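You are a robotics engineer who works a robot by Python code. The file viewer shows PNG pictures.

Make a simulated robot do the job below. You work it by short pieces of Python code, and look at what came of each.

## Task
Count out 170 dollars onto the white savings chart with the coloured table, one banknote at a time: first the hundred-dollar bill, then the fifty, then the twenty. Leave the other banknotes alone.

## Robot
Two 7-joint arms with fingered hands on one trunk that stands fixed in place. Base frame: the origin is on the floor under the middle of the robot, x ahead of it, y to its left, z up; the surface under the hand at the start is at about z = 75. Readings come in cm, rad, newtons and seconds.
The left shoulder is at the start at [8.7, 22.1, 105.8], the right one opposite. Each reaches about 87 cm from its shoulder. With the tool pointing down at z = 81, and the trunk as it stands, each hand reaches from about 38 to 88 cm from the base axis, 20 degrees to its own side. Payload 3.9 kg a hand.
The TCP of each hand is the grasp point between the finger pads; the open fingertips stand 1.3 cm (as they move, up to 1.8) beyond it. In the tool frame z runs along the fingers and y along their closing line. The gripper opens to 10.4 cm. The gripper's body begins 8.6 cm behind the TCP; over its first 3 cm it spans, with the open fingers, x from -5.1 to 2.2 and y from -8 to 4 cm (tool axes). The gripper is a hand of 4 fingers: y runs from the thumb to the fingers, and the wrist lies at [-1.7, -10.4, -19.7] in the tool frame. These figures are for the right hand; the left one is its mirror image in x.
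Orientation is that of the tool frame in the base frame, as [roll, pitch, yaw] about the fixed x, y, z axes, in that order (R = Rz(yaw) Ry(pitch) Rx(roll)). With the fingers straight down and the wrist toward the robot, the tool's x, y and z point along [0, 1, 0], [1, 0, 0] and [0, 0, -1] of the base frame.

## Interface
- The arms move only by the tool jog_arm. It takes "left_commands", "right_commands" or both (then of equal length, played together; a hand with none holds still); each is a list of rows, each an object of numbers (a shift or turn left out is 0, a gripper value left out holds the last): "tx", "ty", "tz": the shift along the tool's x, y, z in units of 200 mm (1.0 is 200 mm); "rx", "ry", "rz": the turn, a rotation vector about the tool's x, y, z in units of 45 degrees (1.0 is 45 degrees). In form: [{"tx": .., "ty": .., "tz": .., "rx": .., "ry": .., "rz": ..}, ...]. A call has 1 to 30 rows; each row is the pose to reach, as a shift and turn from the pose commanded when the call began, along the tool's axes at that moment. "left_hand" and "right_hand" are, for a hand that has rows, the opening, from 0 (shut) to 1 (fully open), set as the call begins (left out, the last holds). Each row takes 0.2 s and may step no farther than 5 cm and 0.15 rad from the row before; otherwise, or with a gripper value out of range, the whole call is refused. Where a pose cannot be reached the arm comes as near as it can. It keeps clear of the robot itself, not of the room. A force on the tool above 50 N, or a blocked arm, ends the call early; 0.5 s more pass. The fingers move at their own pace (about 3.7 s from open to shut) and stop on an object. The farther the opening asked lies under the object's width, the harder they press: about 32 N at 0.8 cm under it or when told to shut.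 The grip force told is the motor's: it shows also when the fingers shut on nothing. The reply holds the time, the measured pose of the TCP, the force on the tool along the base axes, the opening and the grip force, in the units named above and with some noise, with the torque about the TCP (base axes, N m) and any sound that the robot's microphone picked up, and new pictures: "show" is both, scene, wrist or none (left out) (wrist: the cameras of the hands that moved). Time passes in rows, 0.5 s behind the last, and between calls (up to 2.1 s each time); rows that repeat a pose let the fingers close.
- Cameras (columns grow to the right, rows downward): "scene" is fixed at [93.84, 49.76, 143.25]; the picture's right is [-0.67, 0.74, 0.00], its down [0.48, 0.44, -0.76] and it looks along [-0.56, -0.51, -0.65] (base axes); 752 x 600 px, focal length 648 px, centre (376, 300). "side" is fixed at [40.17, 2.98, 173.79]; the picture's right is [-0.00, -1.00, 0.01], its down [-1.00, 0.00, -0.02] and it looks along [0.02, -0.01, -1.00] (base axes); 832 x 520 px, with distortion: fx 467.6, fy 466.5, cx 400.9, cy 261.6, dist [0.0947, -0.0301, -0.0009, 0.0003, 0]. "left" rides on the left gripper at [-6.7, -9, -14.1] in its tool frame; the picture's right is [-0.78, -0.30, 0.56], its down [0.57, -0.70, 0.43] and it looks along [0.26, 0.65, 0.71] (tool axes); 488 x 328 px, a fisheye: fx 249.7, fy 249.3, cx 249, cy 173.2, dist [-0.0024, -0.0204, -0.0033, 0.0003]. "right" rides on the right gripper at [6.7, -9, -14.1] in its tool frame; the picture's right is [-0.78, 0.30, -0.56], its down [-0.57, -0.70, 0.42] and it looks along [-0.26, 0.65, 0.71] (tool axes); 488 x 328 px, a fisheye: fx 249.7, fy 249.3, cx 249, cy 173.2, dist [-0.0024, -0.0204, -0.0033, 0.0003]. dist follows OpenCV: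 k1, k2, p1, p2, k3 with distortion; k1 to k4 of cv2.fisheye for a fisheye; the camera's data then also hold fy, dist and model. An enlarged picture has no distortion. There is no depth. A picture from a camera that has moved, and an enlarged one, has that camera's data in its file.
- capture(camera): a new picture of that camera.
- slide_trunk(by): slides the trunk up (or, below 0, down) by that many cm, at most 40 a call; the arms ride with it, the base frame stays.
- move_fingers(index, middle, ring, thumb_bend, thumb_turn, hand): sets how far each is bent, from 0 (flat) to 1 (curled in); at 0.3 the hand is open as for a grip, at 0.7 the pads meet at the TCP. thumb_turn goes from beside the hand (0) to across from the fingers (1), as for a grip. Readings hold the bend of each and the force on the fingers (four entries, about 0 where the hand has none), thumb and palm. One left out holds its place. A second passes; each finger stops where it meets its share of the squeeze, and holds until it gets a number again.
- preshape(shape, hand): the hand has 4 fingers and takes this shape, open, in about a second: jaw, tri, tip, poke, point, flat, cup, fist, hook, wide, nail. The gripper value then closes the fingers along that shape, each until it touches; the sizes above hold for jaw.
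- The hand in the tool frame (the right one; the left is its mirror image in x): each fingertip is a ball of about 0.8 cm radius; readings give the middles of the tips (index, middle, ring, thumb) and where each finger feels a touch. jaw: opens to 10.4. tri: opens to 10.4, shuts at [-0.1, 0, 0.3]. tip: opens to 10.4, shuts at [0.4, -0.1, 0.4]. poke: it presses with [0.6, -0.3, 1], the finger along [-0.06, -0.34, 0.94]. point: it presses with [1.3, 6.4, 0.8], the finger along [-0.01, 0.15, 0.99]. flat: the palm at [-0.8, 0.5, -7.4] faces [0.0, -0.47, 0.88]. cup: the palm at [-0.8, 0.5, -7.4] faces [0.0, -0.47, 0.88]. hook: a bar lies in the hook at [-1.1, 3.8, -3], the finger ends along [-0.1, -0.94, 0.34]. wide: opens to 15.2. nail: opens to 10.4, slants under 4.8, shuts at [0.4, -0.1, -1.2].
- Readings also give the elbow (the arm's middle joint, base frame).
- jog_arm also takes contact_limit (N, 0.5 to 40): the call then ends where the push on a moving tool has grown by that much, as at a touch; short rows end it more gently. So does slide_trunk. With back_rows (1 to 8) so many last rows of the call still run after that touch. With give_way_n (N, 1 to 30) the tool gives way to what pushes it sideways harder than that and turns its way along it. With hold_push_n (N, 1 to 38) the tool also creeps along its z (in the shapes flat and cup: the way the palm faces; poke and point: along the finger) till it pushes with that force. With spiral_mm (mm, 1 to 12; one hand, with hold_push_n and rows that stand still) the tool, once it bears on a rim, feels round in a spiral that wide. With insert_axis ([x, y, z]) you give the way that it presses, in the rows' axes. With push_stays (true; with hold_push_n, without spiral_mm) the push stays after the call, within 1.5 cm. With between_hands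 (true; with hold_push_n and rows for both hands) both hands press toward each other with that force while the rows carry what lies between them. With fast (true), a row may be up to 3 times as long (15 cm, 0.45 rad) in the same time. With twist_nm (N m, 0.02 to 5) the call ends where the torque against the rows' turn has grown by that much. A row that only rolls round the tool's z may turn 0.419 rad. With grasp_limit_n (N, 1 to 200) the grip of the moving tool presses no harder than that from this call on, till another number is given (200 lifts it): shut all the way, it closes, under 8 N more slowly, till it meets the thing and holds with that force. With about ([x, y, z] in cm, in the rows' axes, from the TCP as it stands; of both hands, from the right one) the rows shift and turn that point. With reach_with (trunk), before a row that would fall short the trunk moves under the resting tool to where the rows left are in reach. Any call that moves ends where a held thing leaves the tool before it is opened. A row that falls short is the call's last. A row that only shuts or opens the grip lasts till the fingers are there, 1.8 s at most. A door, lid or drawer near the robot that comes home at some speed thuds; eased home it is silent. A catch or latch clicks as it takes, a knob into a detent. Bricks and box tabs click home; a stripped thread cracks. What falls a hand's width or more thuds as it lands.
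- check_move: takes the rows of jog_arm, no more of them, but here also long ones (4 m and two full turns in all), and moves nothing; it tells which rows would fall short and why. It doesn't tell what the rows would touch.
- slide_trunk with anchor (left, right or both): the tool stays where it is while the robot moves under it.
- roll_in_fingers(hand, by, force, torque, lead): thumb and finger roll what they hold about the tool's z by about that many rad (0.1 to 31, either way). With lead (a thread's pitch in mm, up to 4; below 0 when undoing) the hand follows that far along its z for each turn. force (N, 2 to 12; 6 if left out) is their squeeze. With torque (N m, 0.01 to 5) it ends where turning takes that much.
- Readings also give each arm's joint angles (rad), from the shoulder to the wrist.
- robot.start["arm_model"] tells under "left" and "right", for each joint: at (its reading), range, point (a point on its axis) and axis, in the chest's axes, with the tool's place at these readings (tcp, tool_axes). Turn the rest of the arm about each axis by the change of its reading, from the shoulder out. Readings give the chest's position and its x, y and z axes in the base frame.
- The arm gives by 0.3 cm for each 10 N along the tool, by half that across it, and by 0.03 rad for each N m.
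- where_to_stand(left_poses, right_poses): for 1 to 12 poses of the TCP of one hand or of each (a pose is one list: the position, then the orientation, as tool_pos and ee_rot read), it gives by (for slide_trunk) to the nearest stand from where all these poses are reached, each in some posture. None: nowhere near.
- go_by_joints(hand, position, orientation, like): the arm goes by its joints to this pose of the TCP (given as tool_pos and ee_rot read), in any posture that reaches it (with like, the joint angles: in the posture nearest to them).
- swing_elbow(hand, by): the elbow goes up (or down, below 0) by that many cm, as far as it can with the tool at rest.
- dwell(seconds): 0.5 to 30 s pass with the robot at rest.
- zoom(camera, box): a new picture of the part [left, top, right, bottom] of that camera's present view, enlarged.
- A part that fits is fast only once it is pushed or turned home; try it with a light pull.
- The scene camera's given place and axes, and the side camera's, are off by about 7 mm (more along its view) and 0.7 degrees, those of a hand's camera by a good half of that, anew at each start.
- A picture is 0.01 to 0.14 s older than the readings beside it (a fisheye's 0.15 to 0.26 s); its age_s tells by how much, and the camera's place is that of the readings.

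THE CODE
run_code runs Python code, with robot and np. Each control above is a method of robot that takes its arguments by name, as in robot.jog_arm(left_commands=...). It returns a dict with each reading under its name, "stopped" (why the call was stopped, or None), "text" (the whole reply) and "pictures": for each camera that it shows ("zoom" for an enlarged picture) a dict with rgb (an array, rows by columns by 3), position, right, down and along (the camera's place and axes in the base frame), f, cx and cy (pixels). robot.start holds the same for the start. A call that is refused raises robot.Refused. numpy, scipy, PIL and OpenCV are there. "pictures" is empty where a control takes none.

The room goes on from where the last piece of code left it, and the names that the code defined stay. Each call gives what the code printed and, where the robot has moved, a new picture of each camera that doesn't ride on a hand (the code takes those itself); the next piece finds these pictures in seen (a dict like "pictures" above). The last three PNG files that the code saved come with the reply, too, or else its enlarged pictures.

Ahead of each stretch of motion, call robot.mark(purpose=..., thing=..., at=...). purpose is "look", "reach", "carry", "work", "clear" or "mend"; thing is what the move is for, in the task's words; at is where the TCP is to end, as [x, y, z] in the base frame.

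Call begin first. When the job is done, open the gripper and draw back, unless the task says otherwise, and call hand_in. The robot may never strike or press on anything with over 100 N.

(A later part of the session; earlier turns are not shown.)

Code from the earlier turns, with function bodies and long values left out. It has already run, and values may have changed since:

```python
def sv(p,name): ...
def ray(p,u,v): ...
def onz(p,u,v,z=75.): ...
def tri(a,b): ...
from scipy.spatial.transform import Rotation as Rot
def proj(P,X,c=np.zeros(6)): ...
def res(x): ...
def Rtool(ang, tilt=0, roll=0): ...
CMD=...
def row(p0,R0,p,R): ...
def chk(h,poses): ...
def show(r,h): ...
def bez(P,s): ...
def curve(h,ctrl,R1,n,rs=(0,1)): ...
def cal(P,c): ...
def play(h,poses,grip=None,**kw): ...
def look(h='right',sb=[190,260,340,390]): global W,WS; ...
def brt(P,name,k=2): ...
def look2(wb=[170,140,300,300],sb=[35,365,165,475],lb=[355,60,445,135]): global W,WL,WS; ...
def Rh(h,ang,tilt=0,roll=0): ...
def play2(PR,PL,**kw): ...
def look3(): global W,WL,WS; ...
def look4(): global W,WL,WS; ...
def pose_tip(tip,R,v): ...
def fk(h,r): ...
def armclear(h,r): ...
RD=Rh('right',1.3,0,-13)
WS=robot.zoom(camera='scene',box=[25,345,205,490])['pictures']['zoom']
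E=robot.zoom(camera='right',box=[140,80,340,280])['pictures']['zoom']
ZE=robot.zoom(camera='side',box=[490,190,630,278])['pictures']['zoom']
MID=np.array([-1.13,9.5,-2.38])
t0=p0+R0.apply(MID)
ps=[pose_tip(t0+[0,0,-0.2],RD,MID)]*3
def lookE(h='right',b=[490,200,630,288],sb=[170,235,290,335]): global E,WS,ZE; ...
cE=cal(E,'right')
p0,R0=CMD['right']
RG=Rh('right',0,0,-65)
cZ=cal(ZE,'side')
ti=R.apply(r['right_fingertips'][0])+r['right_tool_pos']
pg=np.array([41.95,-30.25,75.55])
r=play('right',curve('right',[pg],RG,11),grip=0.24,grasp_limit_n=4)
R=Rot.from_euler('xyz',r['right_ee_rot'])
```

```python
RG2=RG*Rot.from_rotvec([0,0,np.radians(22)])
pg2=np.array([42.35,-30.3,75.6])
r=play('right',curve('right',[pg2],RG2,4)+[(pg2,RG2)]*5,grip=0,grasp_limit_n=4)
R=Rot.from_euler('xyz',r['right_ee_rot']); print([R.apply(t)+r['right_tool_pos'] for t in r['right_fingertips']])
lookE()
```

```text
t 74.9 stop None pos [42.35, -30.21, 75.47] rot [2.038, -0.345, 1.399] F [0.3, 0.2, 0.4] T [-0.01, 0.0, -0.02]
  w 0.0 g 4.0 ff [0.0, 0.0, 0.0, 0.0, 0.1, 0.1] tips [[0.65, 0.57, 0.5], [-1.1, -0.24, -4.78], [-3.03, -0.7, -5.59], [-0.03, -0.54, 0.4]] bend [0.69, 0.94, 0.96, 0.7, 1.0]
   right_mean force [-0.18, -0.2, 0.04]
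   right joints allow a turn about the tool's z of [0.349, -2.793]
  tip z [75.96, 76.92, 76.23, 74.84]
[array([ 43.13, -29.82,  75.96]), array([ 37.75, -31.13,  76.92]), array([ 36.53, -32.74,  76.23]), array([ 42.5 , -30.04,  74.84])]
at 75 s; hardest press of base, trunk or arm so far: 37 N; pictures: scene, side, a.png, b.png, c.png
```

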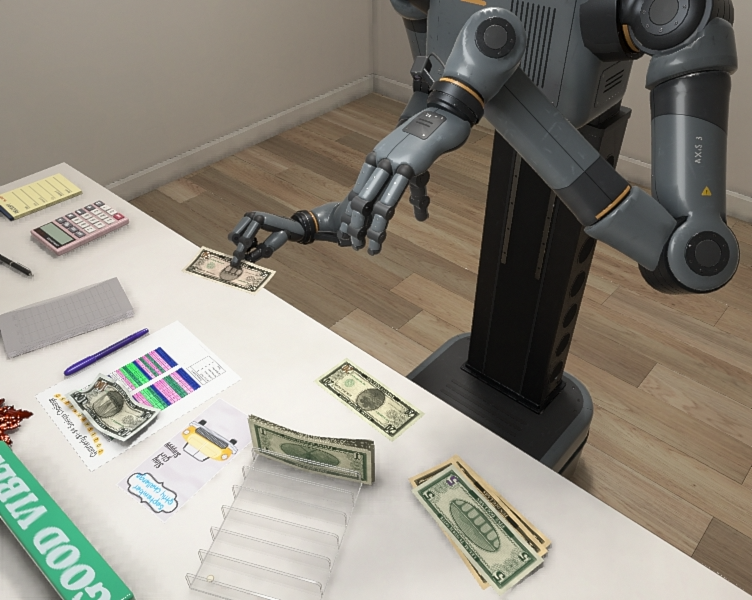

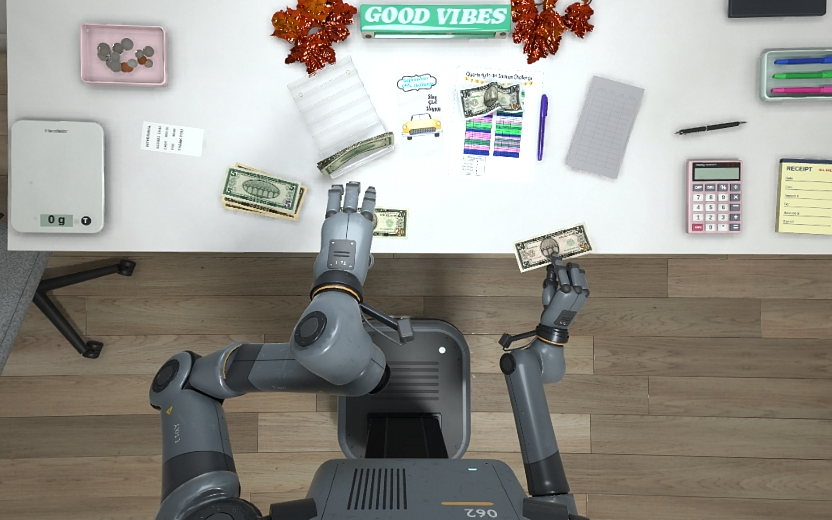

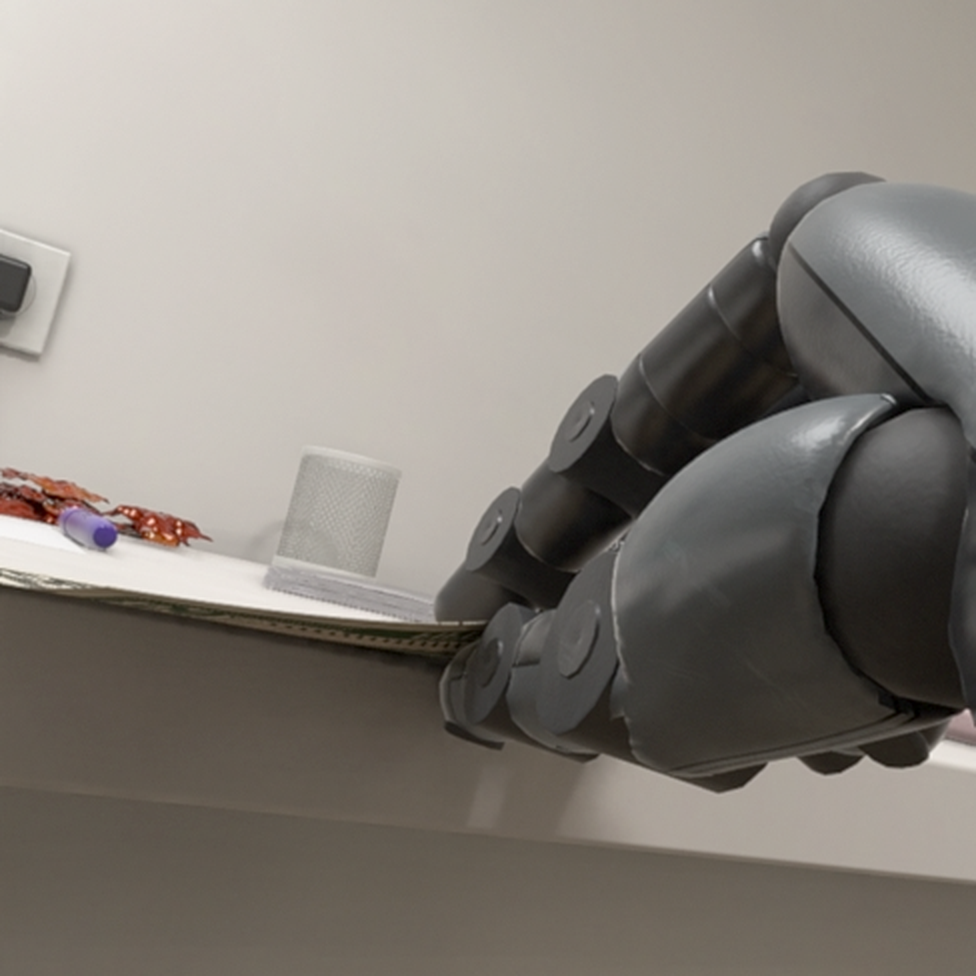

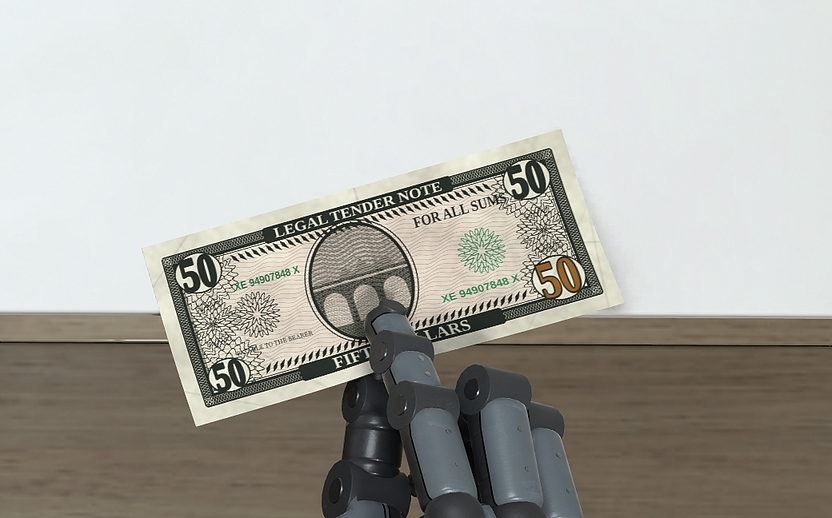

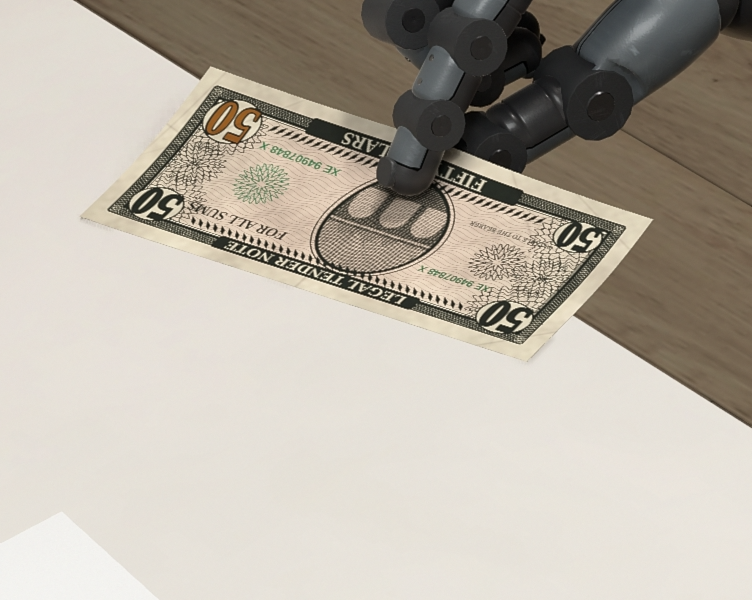

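```python
p0,R0=CMD['right']
def Rp(h,ang,phi,tw=22): return Rh(h,ang,0,phi-90)*Rot.from_rotvec([0,0,np.radians(tw if h=='right' else -tw)])
robot.mark(purpose='carry',thing='fifty-dollar bill',at=[67.5,-17.5,79.5])
r=play('right',curve('right',[p0+[0,0,5],[47,-28,83],[55,-23.5,83.5]],Rp('right',-4,45),11))
R=Rot.from_euler('xyz',r['right_ee_rot']); print([R.apply(t)+r['right_tool_pos'] for t in r['right_fingertips']]); print(armclear('right',r))
lookE(b=[465,140,605,228],sb=[110,220,260,340])
```

```text
t 78.2 stop None pos [55.06, -23.43, 83.41] rot [2.395, -0.268, 1.222] F [0.3, 0.4, -1.6] T [0.0, -0.01, 0.02]
  w 0.0 g 4.2 ff [0.0, 0.1, 0.0, 0.1, 0.1, 0.0] tips [[0.65, 0.57, 0.5], [-1.06, -0.3, -5.38], [-2.97, -0.62, -6.14], [-0.07, -0.39, 0.32]] bend [0.68, 0.98, 1.0, 0.7, 1.0]
   right joints allow a turn about the tool's z of [0.873, -2.618]
  tip z [83.6, 86.74, 86.56, 82.91]
[array([ 55.98, -23.1 ,  83.6 ]), array([ 50.73, -24.  ,  86.74]), array([ 49.36, -25.56,  86.56]), array([ 55.02, -23.35,  82.91])]
(np.float64(6.660058801240481), array([  1.37, -31.94,  92.21]), array([ 12.36, -29.43,  91.29]), array([ 34.14, -19.5 ,  90.01]))
at 78 s; hardest press of base, trunk or arm so far: 37 N; pictures: scene, side, a.png, b.png, c.png
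```

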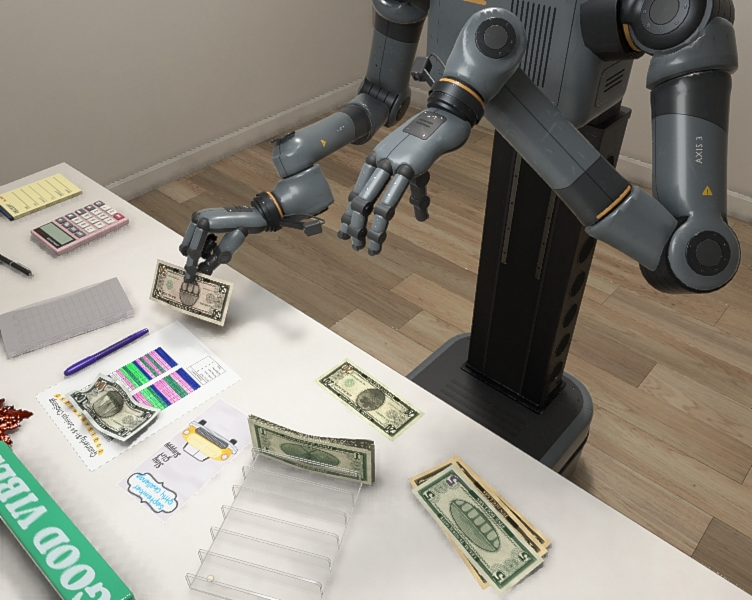

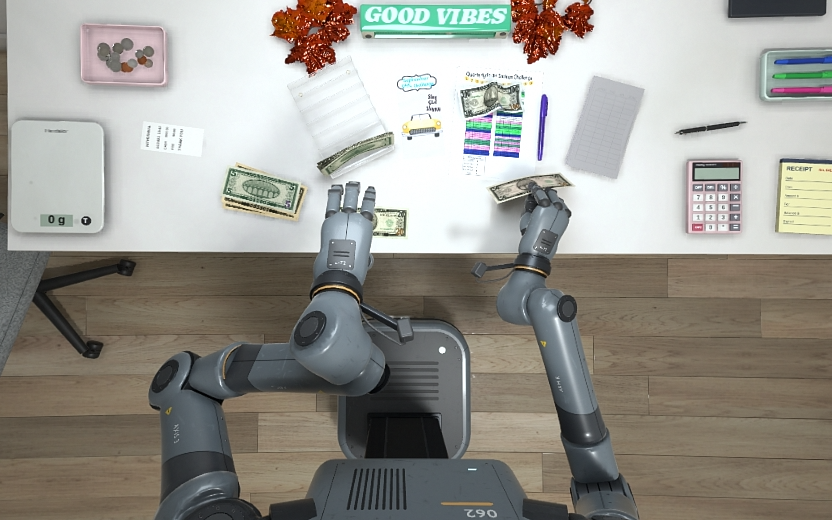

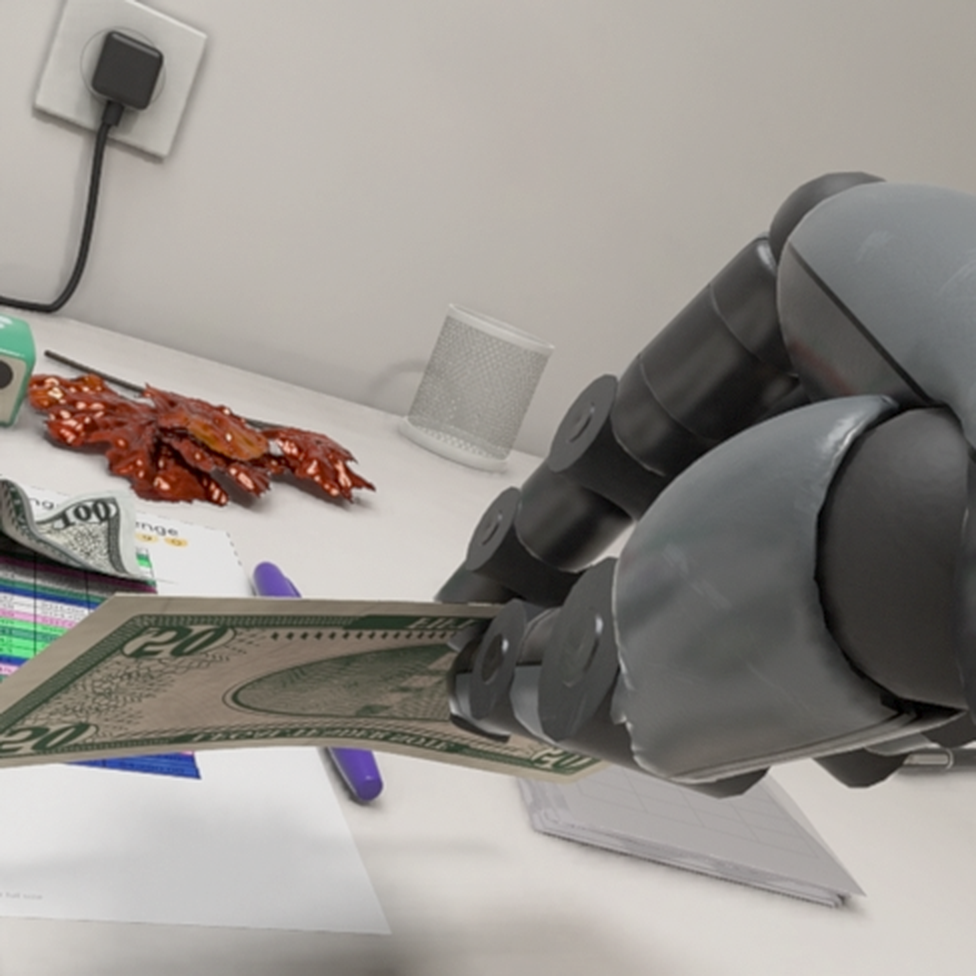

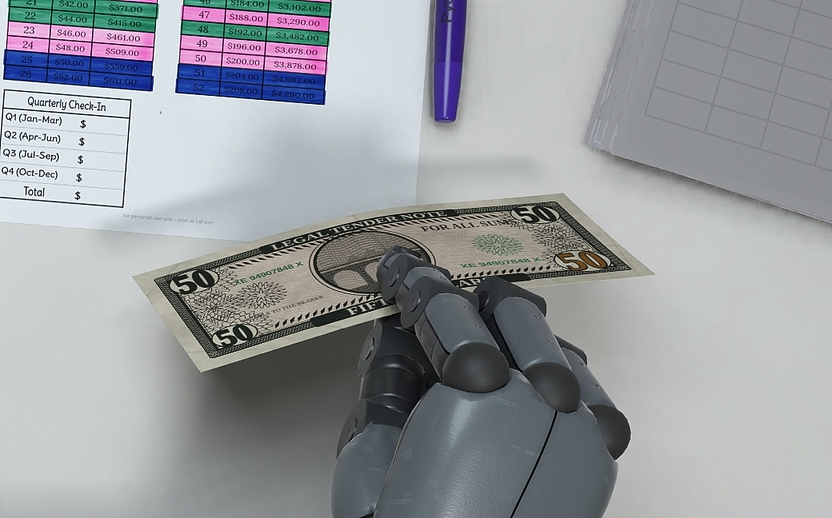

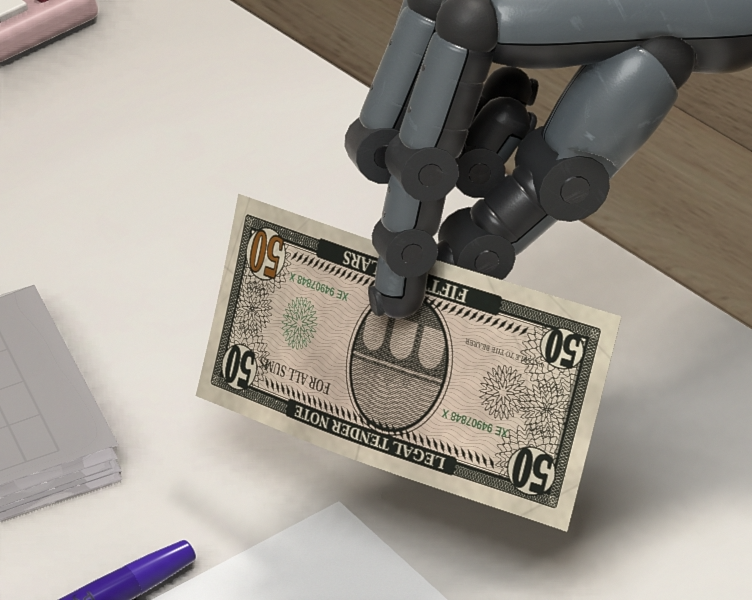

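```python
cZ=cal(ZE,'side'); cS=cal(WS,'scene')
N={k:tri(ray(cZ,*a),ray(cS,*b)) for k,a,b in [('FL',(131,277),(567,532)),('FR',(563,193),(195,395)),('NR',(656,274),(238,193)),('NL',(201,373),(620,316))]}
print(N); N={k:v[0]-[0,0,0.2] for k,v in N.items()}
def frame(N):
    l=N['FL']-N['FR']; l/=np.linalg.norm(l)
    f=N['FL']+N['FR']-N['NL']-N['NR']; f-=l*(f@l); f/=np.linalg.norm(f)
    return Rot.from_matrix(np.c_[f,l,np.cross(f,l)]),(N['FL']+N['FR'])/2
RN,fm=frame(N); print(RN.as_euler('yxz',degrees=True),fm)
pm=np.array(r['right_tool_pos']); Rm=Rot.from_euler('xyz',r['right_ee_rot'])
def place_pose(far,head,inc):
    Rt=Rot.from_euler('yz',[inc,head],degrees=True); D=Rt*RN.inv()
    return np.array(far)+D.apply(pm-fm),D*Rm
for inc in (55,60,65):
    p,R=place_pose([70.8,-17.6,75.0],-3,inc)
    print(inc,p,'z',R.apply([0,0,1]),'wrist',p+R.apply([-1.7,-10.4,-19.7]),'cam',p+R.apply([6.7,-9,-14.1]),'thumb',p+R.apply([0,-2,0.3]),p+R.apply([0,-3.5,-1.7]),p+R.apply([0,-5,-5]))
    chk('right',[(p,R)])
print(fk('right',r))
```

```text
{'FL': (array([ 56.62, -14.85,  79.22]), np.float64(0.043902576179105514)), 'FR': (array([ 59.83, -29.96,  78.19]), np.float64(0.046384910525064375)), 'NR': (array([ 56.11, -31.14,  83.5 ]), np.float64(0.016336577854631797)), 'NL': (array([ 52.65, -16.14,  84.35]), np.float64(0.05289239271409796))}
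[52.49  3.81 12.01] [ 58.22 -22.41  78.51]
55 [ 67.71 -17.45  80.05] z [ 0.63 -0.28 -0.72] wrist [48.75 -7.94 87.04] cam [57.77 -3.45 85.5 ] thumb [ 66.84 -16.49  78.51] [ 64.78 -15.15  78.95] [ 61.89 -13.45  80.34]
right every row is in reach
right fingertips at the last pose, as now bent (base frame): [[68.7, -17.3, 80.1], [63.4, -16.6, 83.4], [61.8, -17.8, 83.4], [67.6, -17.3, 79.4]]
60 [ 68.17 -17.48  80.3 ] z [ 0.57 -0.27 -0.78] wrist [49.88 -8.   88.96] cam [58.73 -3.5  86.66] thumb [ 67.16 -16.5   78.84] [ 65.15 -15.17  79.47] [ 62.39 -13.48  81.11]
right every row is in reach
right fingertips at the last pose, as now bent (base frame): [[69.1, -17.3, 80.3], [64.2, -16.7, 84.0], [62.5, -17.8, 84.1], [68.0, -17.4, 79.7]]
65 [ 68.64 -17.5   80.51] z [ 0.5  -0.27 -0.82] wrist [51.18 -8.07 90.77] cam [59.8  -3.56 87.73] thumb [ 67.51 -16.52  79.15] [ 65.56 -15.19  79.96] [ 62.96 -13.51  81.84]
right every row is in reach
right fingertips at the last pose, as now bent (base frame): [[69.6, -17.3, 80.4], [65.0, -16.7, 84.6], [63.4, -17.9, 84.8], [68.4, -17.4, 79.9]]
(array([[  7.16, -15.34, 119.04],
       [  6.59, -22.26, 119.11],
       [  4.19, -25.28, 111.34],
       [  1.37, -31.94,  92.21],
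       [ 12.36, -29.43,  91.29],
       [ 34.14, -19.5 ,  90.01],
       [ 39.33, -21.1 ,  89.07],
       [ 55.11, -23.3 ,  83.37]]), array([[-0.  , -0.96,  0.3 ],
       [-0.96,  0.08,  0.26],
       [-0.28, -0.35, -0.9 ],
       [ 0.24, -0.93,  0.29],
       [ 0.94,  0.29,  0.17],
       [ 0.  ,  0.51, -0.86],
       [ 0.94, -0.29, -0.17]]))
at 78 s; hardest press of base, trunk or arm so far: 37 N; pictures: scene, side
```

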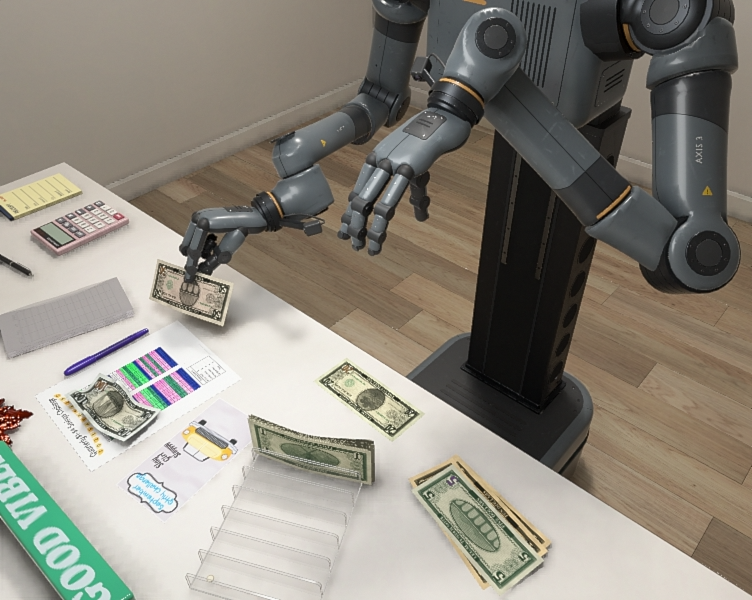

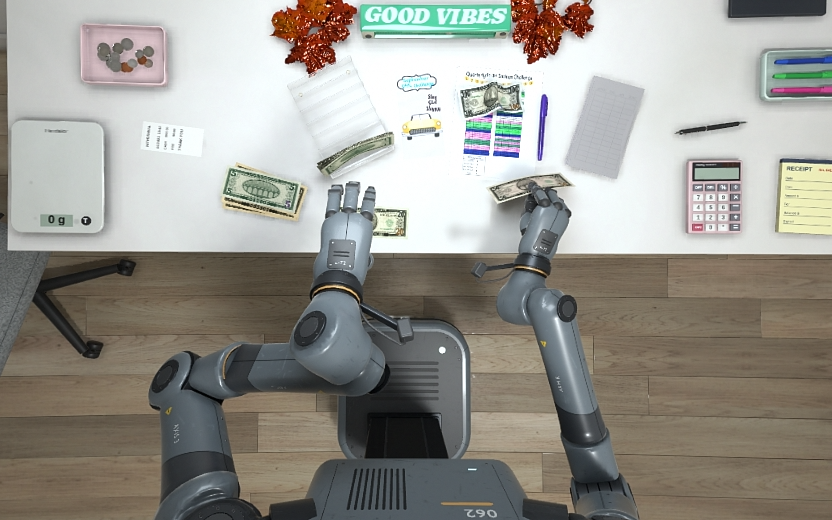

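```python
pp,RPL=place_pose([70.6,-17.45,75.1],-2.5,57)
p0,R0=CMD['right']
r=play('right',curve('right',[[61,-19.5,83.8],pp+[-1.5,0,2],pp],RPL,9,rs=(0,0.85)))
print(armclear('right',r))
lookE(b=[425,70,565,158],sb=[60,310,230,450])
```

```text
t 80.3 stop None pos [67.64, -17.24, 80.16] rot [2.425, -0.17, 0.966] F [-0.1, -0.1, -0.8] T [-0.03, -0.04, -0.03]
  w 0.0 g 3.7 ff [0.0, 0.1, 0.1, 0.0, 0.0, 0.0] tips [[0.65, 0.57, 0.5], [-1.06, -0.3, -5.38], [-2.97, -0.62, -6.14], [-0.07, -0.39, 0.32]] bend [0.68, 0.98, 1.0, 0.7, 1.0]
   right joints allow a turn about the tool's z of [2.443, -1.047]
  tip z [80.27, 83.78, 83.82, 79.66]
(np.float64(4.462766277331099), array([ 19.08, -26.09,  92.57]), array([ 29.19, -21.27,  90.98]), array([48.77, -7.83, 87.69]))
at 80 s; hardest press of base, trunk or arm so far: 37 N; pictures: scene, side, a.png, b.png, c.png
```

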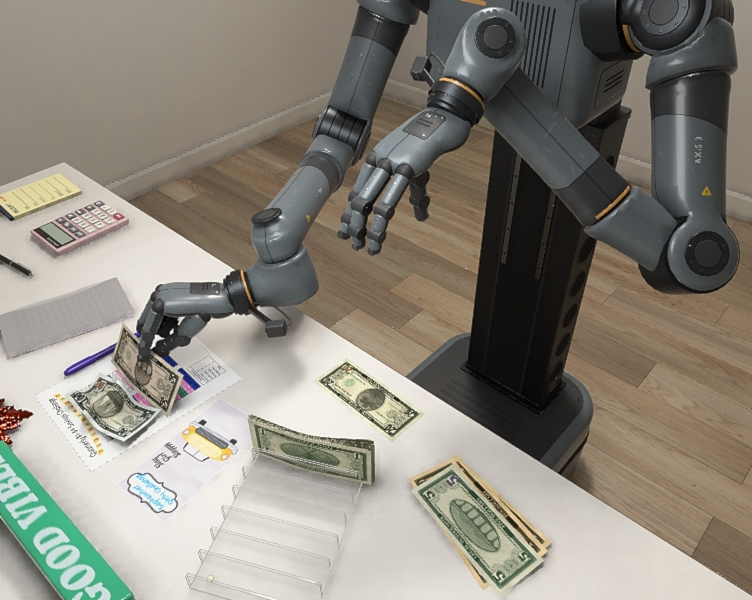

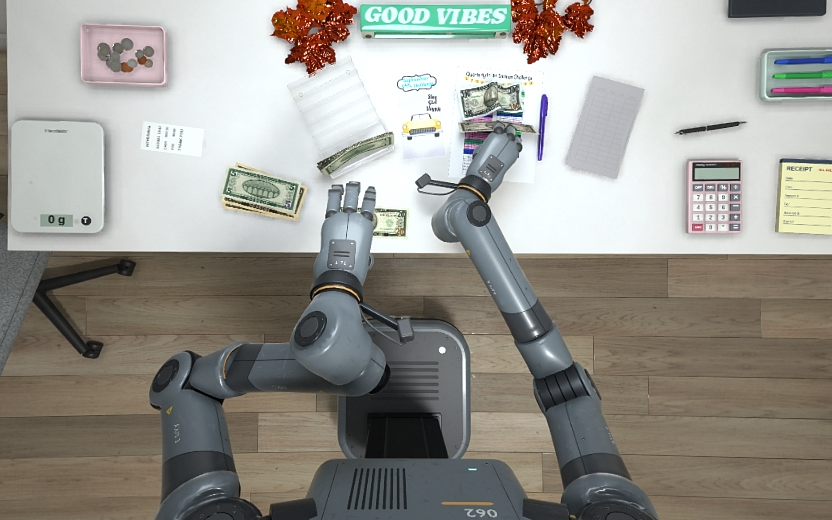

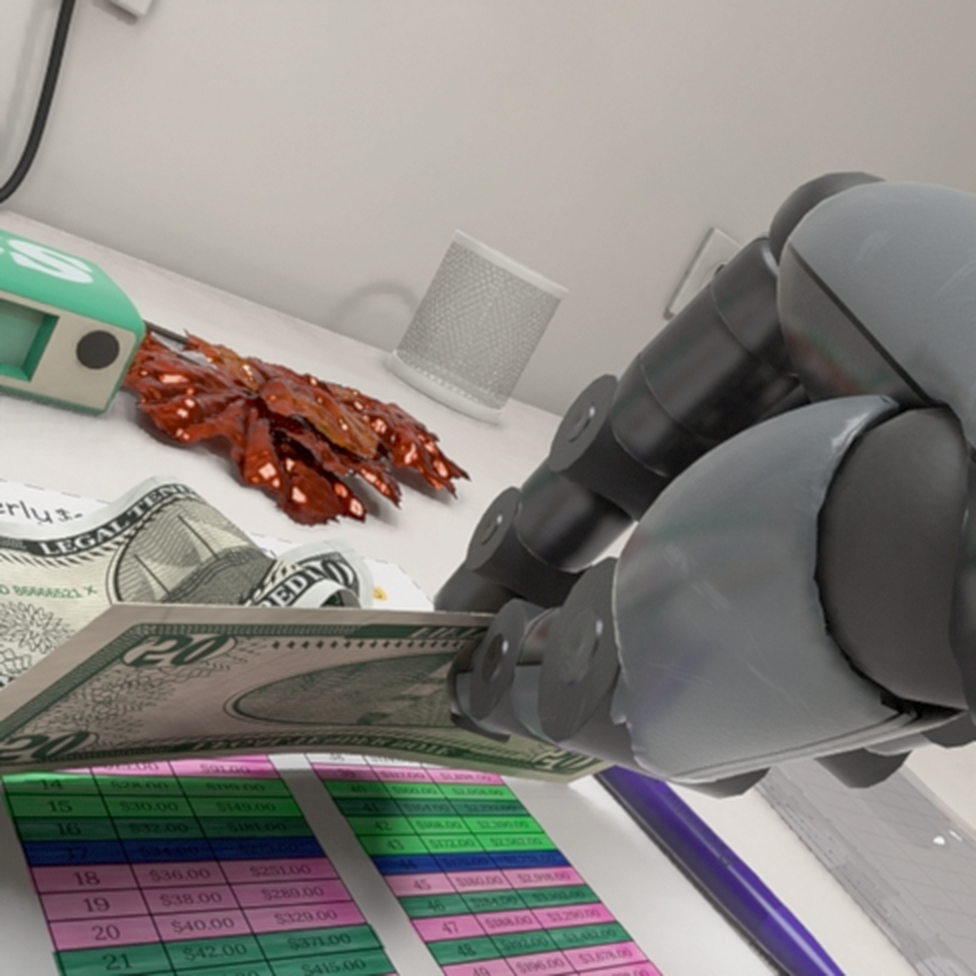

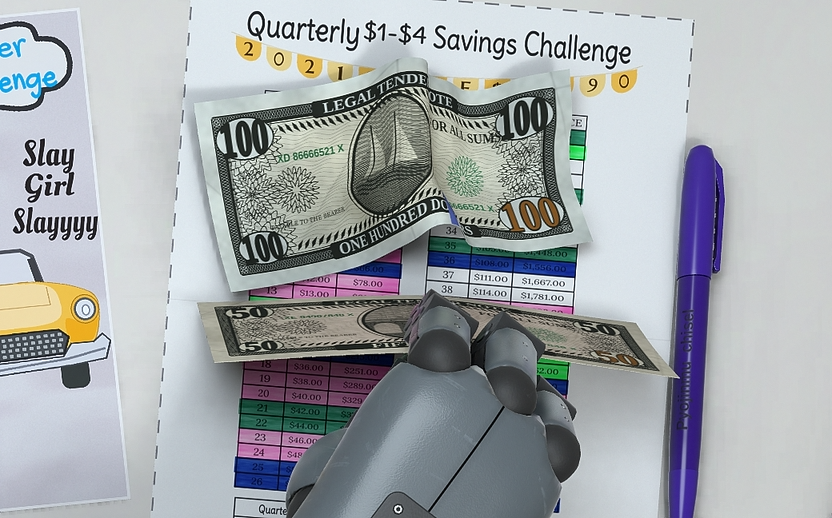

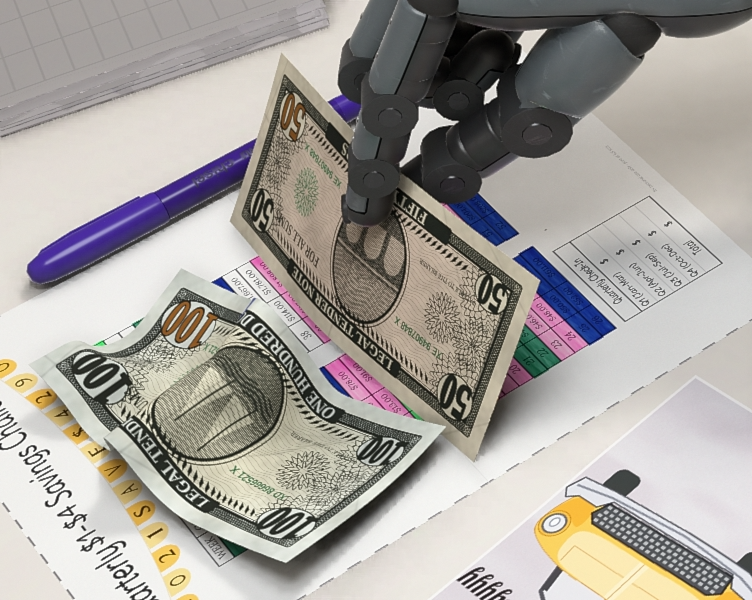

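```python
p0,R0=CMD['right']
robot.mark(purpose='clear',thing='fifty-dollar bill',at=[float(v) for v in p0+[-6.5,-0.3,0.8]])
D=[[0,0,-0.3],[-0.1,-0.1,-0.35],[-0.3,-0.3,-0.25],[-0.8,-0.45,-0.1],[-1.5,-0.5,0],[-2.4,-0.5,0],[-3.4,-0.45,0],[-4.5,-0.4,0.1],[-5.6,-0.35,0.4],[-6.5,-0.3,0.8]]
r=play('right',[(p0+d,R0) for d in D],grip=0.2)
print(armclear('right',r))
lookE(b=[425,90,565,178],sb=[60,310,250,460])
```

```text
t 82.8 stop None pos [61.23, -17.44, 80.91] rot [2.425, -0.17, 0.966] F [0.2, -0.4, 0.0] T [0.04, 0.03, 0.03]
  w 2.13 g 0.0 ff [0.1, 0.1, 0.0, 0.0, 0.0, 0.0] tips [[0.82, 1.84, 0.55], [-1.11, -0.28, -4.61], [-3.02, -0.74, -5.44], [0.02, -2.01, 0.29]] bend [0.62, 0.93, 0.95, 0.61, 1.0]
   right joints allow a turn about the tool's z of [0.873, -1.047]
  tip z [81.83, 83.97, 83.96, 79.4]
(np.float64(5.237269918862879), array([ 13.47, -28.1 ,  91.15]), array([ 23.35, -22.68,  90.25]), array([42.34, -8.14, 88.52]))
at 83 s; hardest press of base, trunk or arm so far: 37 N; pictures: scene, side, a.png, b.png, c.png
```

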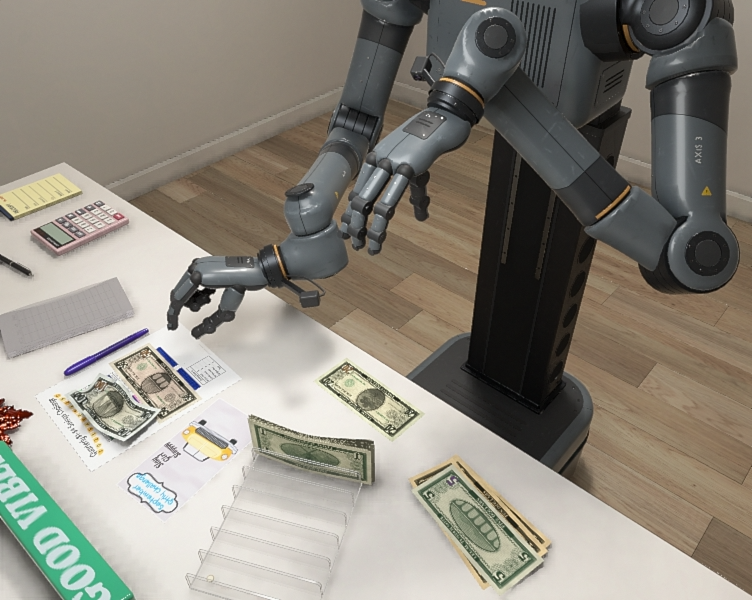

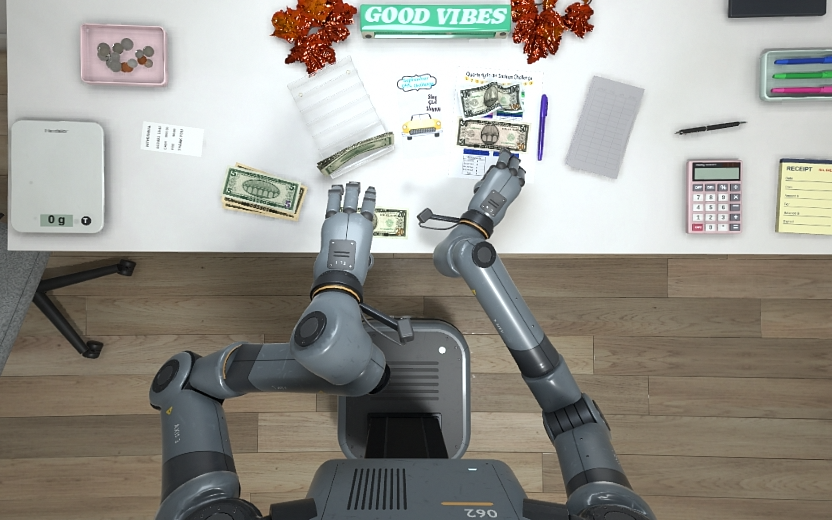

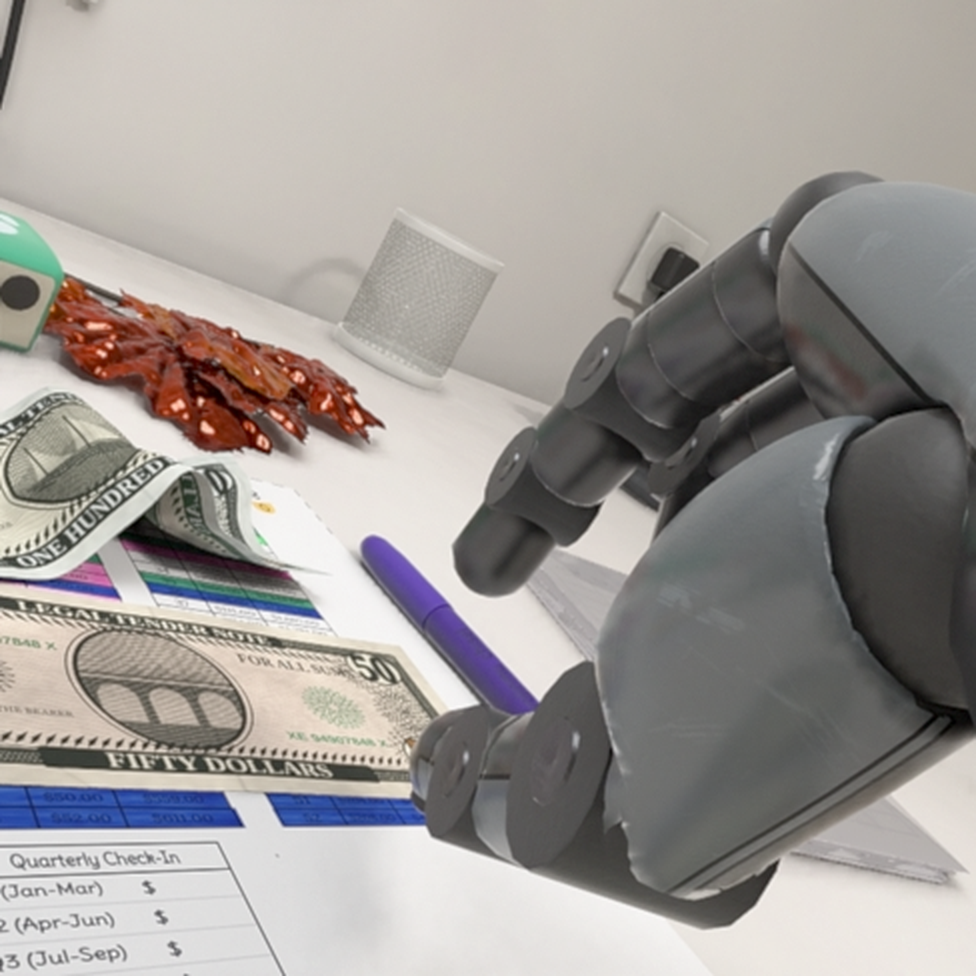

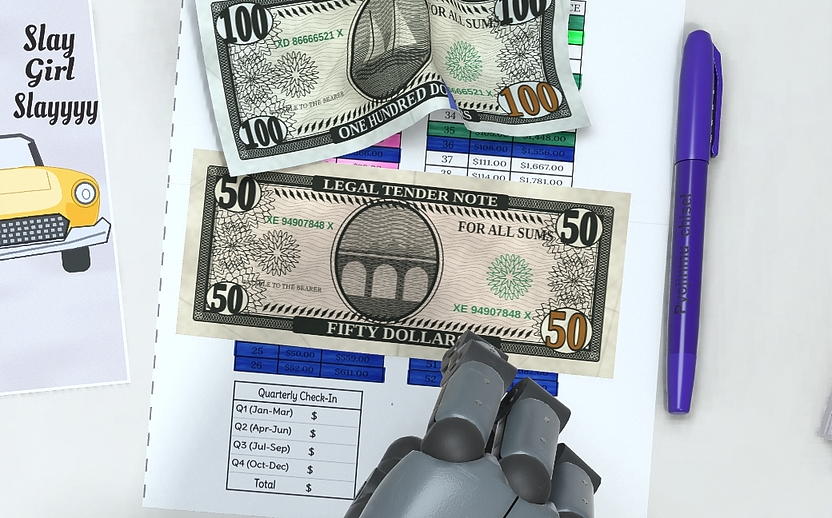

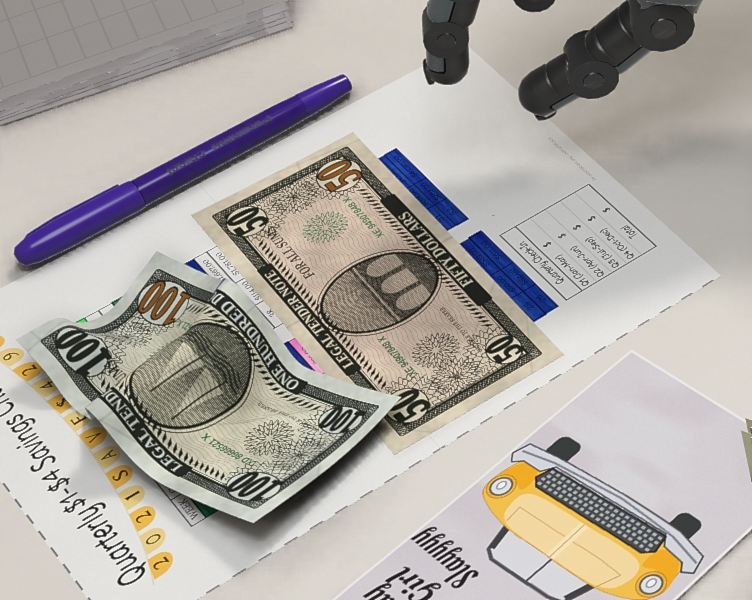

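```python
cZ=cal(ZE,'side'); print('50',[onz(cZ,*q,75.0)[:2] for q in [(193,148),(631,193),(614,378),(176,333)]])
p0,R0=CMD['right']; q0,S0=CMD['left']
LM=np.array([-0.07,5.96,0.345]); SD=Rh('left',-2.5,0,-25)
qd,_=pose_tip([50.8,8.1,75.8],SD,LM); print(qd,qd+SD.apply([0,-6.04,0.11]))
PR=curve('right',[p0+[-3,-4,6],[52,-36,90]],Rh('right',0,0,-25),14)
PL=curve('left',[qd+[0,0,9],qd+[0,0,0.5]],SD,14,rs=(0,0.8))
SG=Rp('left',0,25,0)
print(robot.check_move(right_commands=[row(p0,R0,*a) for a in PR+PR[-1:]*4],left_commands=[row(q0,S0,*a) for a in PL+[(qd+[-5.7,0,0],SD),(np.array([37.8,8.4,76]),Rp('left',0,25)),(np.array([42.3,8.4,75.6]),Rp('left',0,25)),(np.array([63,-17,80]),Rp('left',8,50))]])['text'])
robot.mark(purpose='reach',thing='twenty-dollar bill',at=[float(v) for v in qd])
r=play2(PR,PL,right_hand=1.0)
lookE('left',b=[305,185,445,273],sb=[300,330,470,465])
```

```text
50 [array([72.24, -9.58]), array([ 70.8 , -25.12]), array([ 64.22, -24.53]), array([65.67, -9.02])]
[45.26  8.41 73.59] [39.84  8.65 70.94]
left hand would fall short: row 18 (row 18: the arm would meet the robot's body; short by 12.7 cm and 0.192 rad; the last pose is in reach with the trunk moved by -20.0 cm; with reach_with the robot looks for a place from which the rows are in reach)
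right hand would fall short: row 8, 9, 10, 11, 12, 13, 14, 15, 16, 17, 18 (row 8: joint 5 at its end (1 is at the shoulder); short by 1.4 cm and 0.052 rad; another posture of the arm reaches the last pose; with reach_with the robot looks for a place from which the rows are in reach)
left fingertips at the last pose, as now bent (base frame): [[67.6, -15.3, 83.6], [66.8, -13.2, 83.1], [65.5, -11.1, 82.8], [59.2, -19.8, 76.4]]
right fingertips at the last pose, as now bent (base frame): [[53.8, -35.1, 90.2], [49.7, -37.0, 93.9], [49.0, -38.9, 94.5], [50.2, -35.9, 88.8]]
t 84.8 stop None pos [57.02, -24.84, 86.37] rot [2.557, -0.057, 1.279] F [0.7, -0.5, 0.6] T [0.03, -0.01, 0.02]
  w 9.45 g 0.1 ff [0.0, 0.0, 0.0, 0.0, 0.0, 0.1] tips [[1.2, 5.56, 0.44], [-1.11, -0.28, -4.61], [-3.02, -0.74, -5.44], [0.16, -5.97, 0.08]] bend [0.32, 0.93, 0.95, 0.36, 0.98]
   right hand out of reach, approached as far as the arm can row 8 (row 8: joint 5 at its end (1 is at the shoulder); short by 1.3 cm and 0.052 rad)
   right joints allow a turn about the tool's z of [1.047, 0.0]
  tips [array([ 61.99, -25.24,  89.14]), array([ 53.98, -25.3 ,  89.99]), array([ 52.62, -26.91,  90.32]), array([ 52.4 , -23.08,  83.02])]
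t 84.8 stop None pos [45.51, 8.3, 82.93] rot [2.768, -0.002, 1.528] F [0.3, -0.3, 0.1] T [-0.02, 0.01, 0.03]
  w 10.38 g 0.0 ff [0.0, 0.1, 0.0, 0.1, 0.0, 0.0] tips [[-1.18, 5.88, 0.33], [1.04, 6.04, 0.36], [3.52, 6.02, 0.01], [-0.02, -6.04, 0.11]] bend [0.3, 0.3, 0.3, 0.3, 0.98]
   left joints allow a turn about the tool's z of [1.92, -1.571]
  tips [array([51.05,  6.88, 84.77]), array([51.3 ,  9.09, 84.8 ]), array([51.26, 11.57, 85.12]), array([39.93,  8.52, 80.62])]
at 86 s; hardest press of base, trunk or arm so far: 37 N; pictures: scene, side, a.png, b.png, c.png
```

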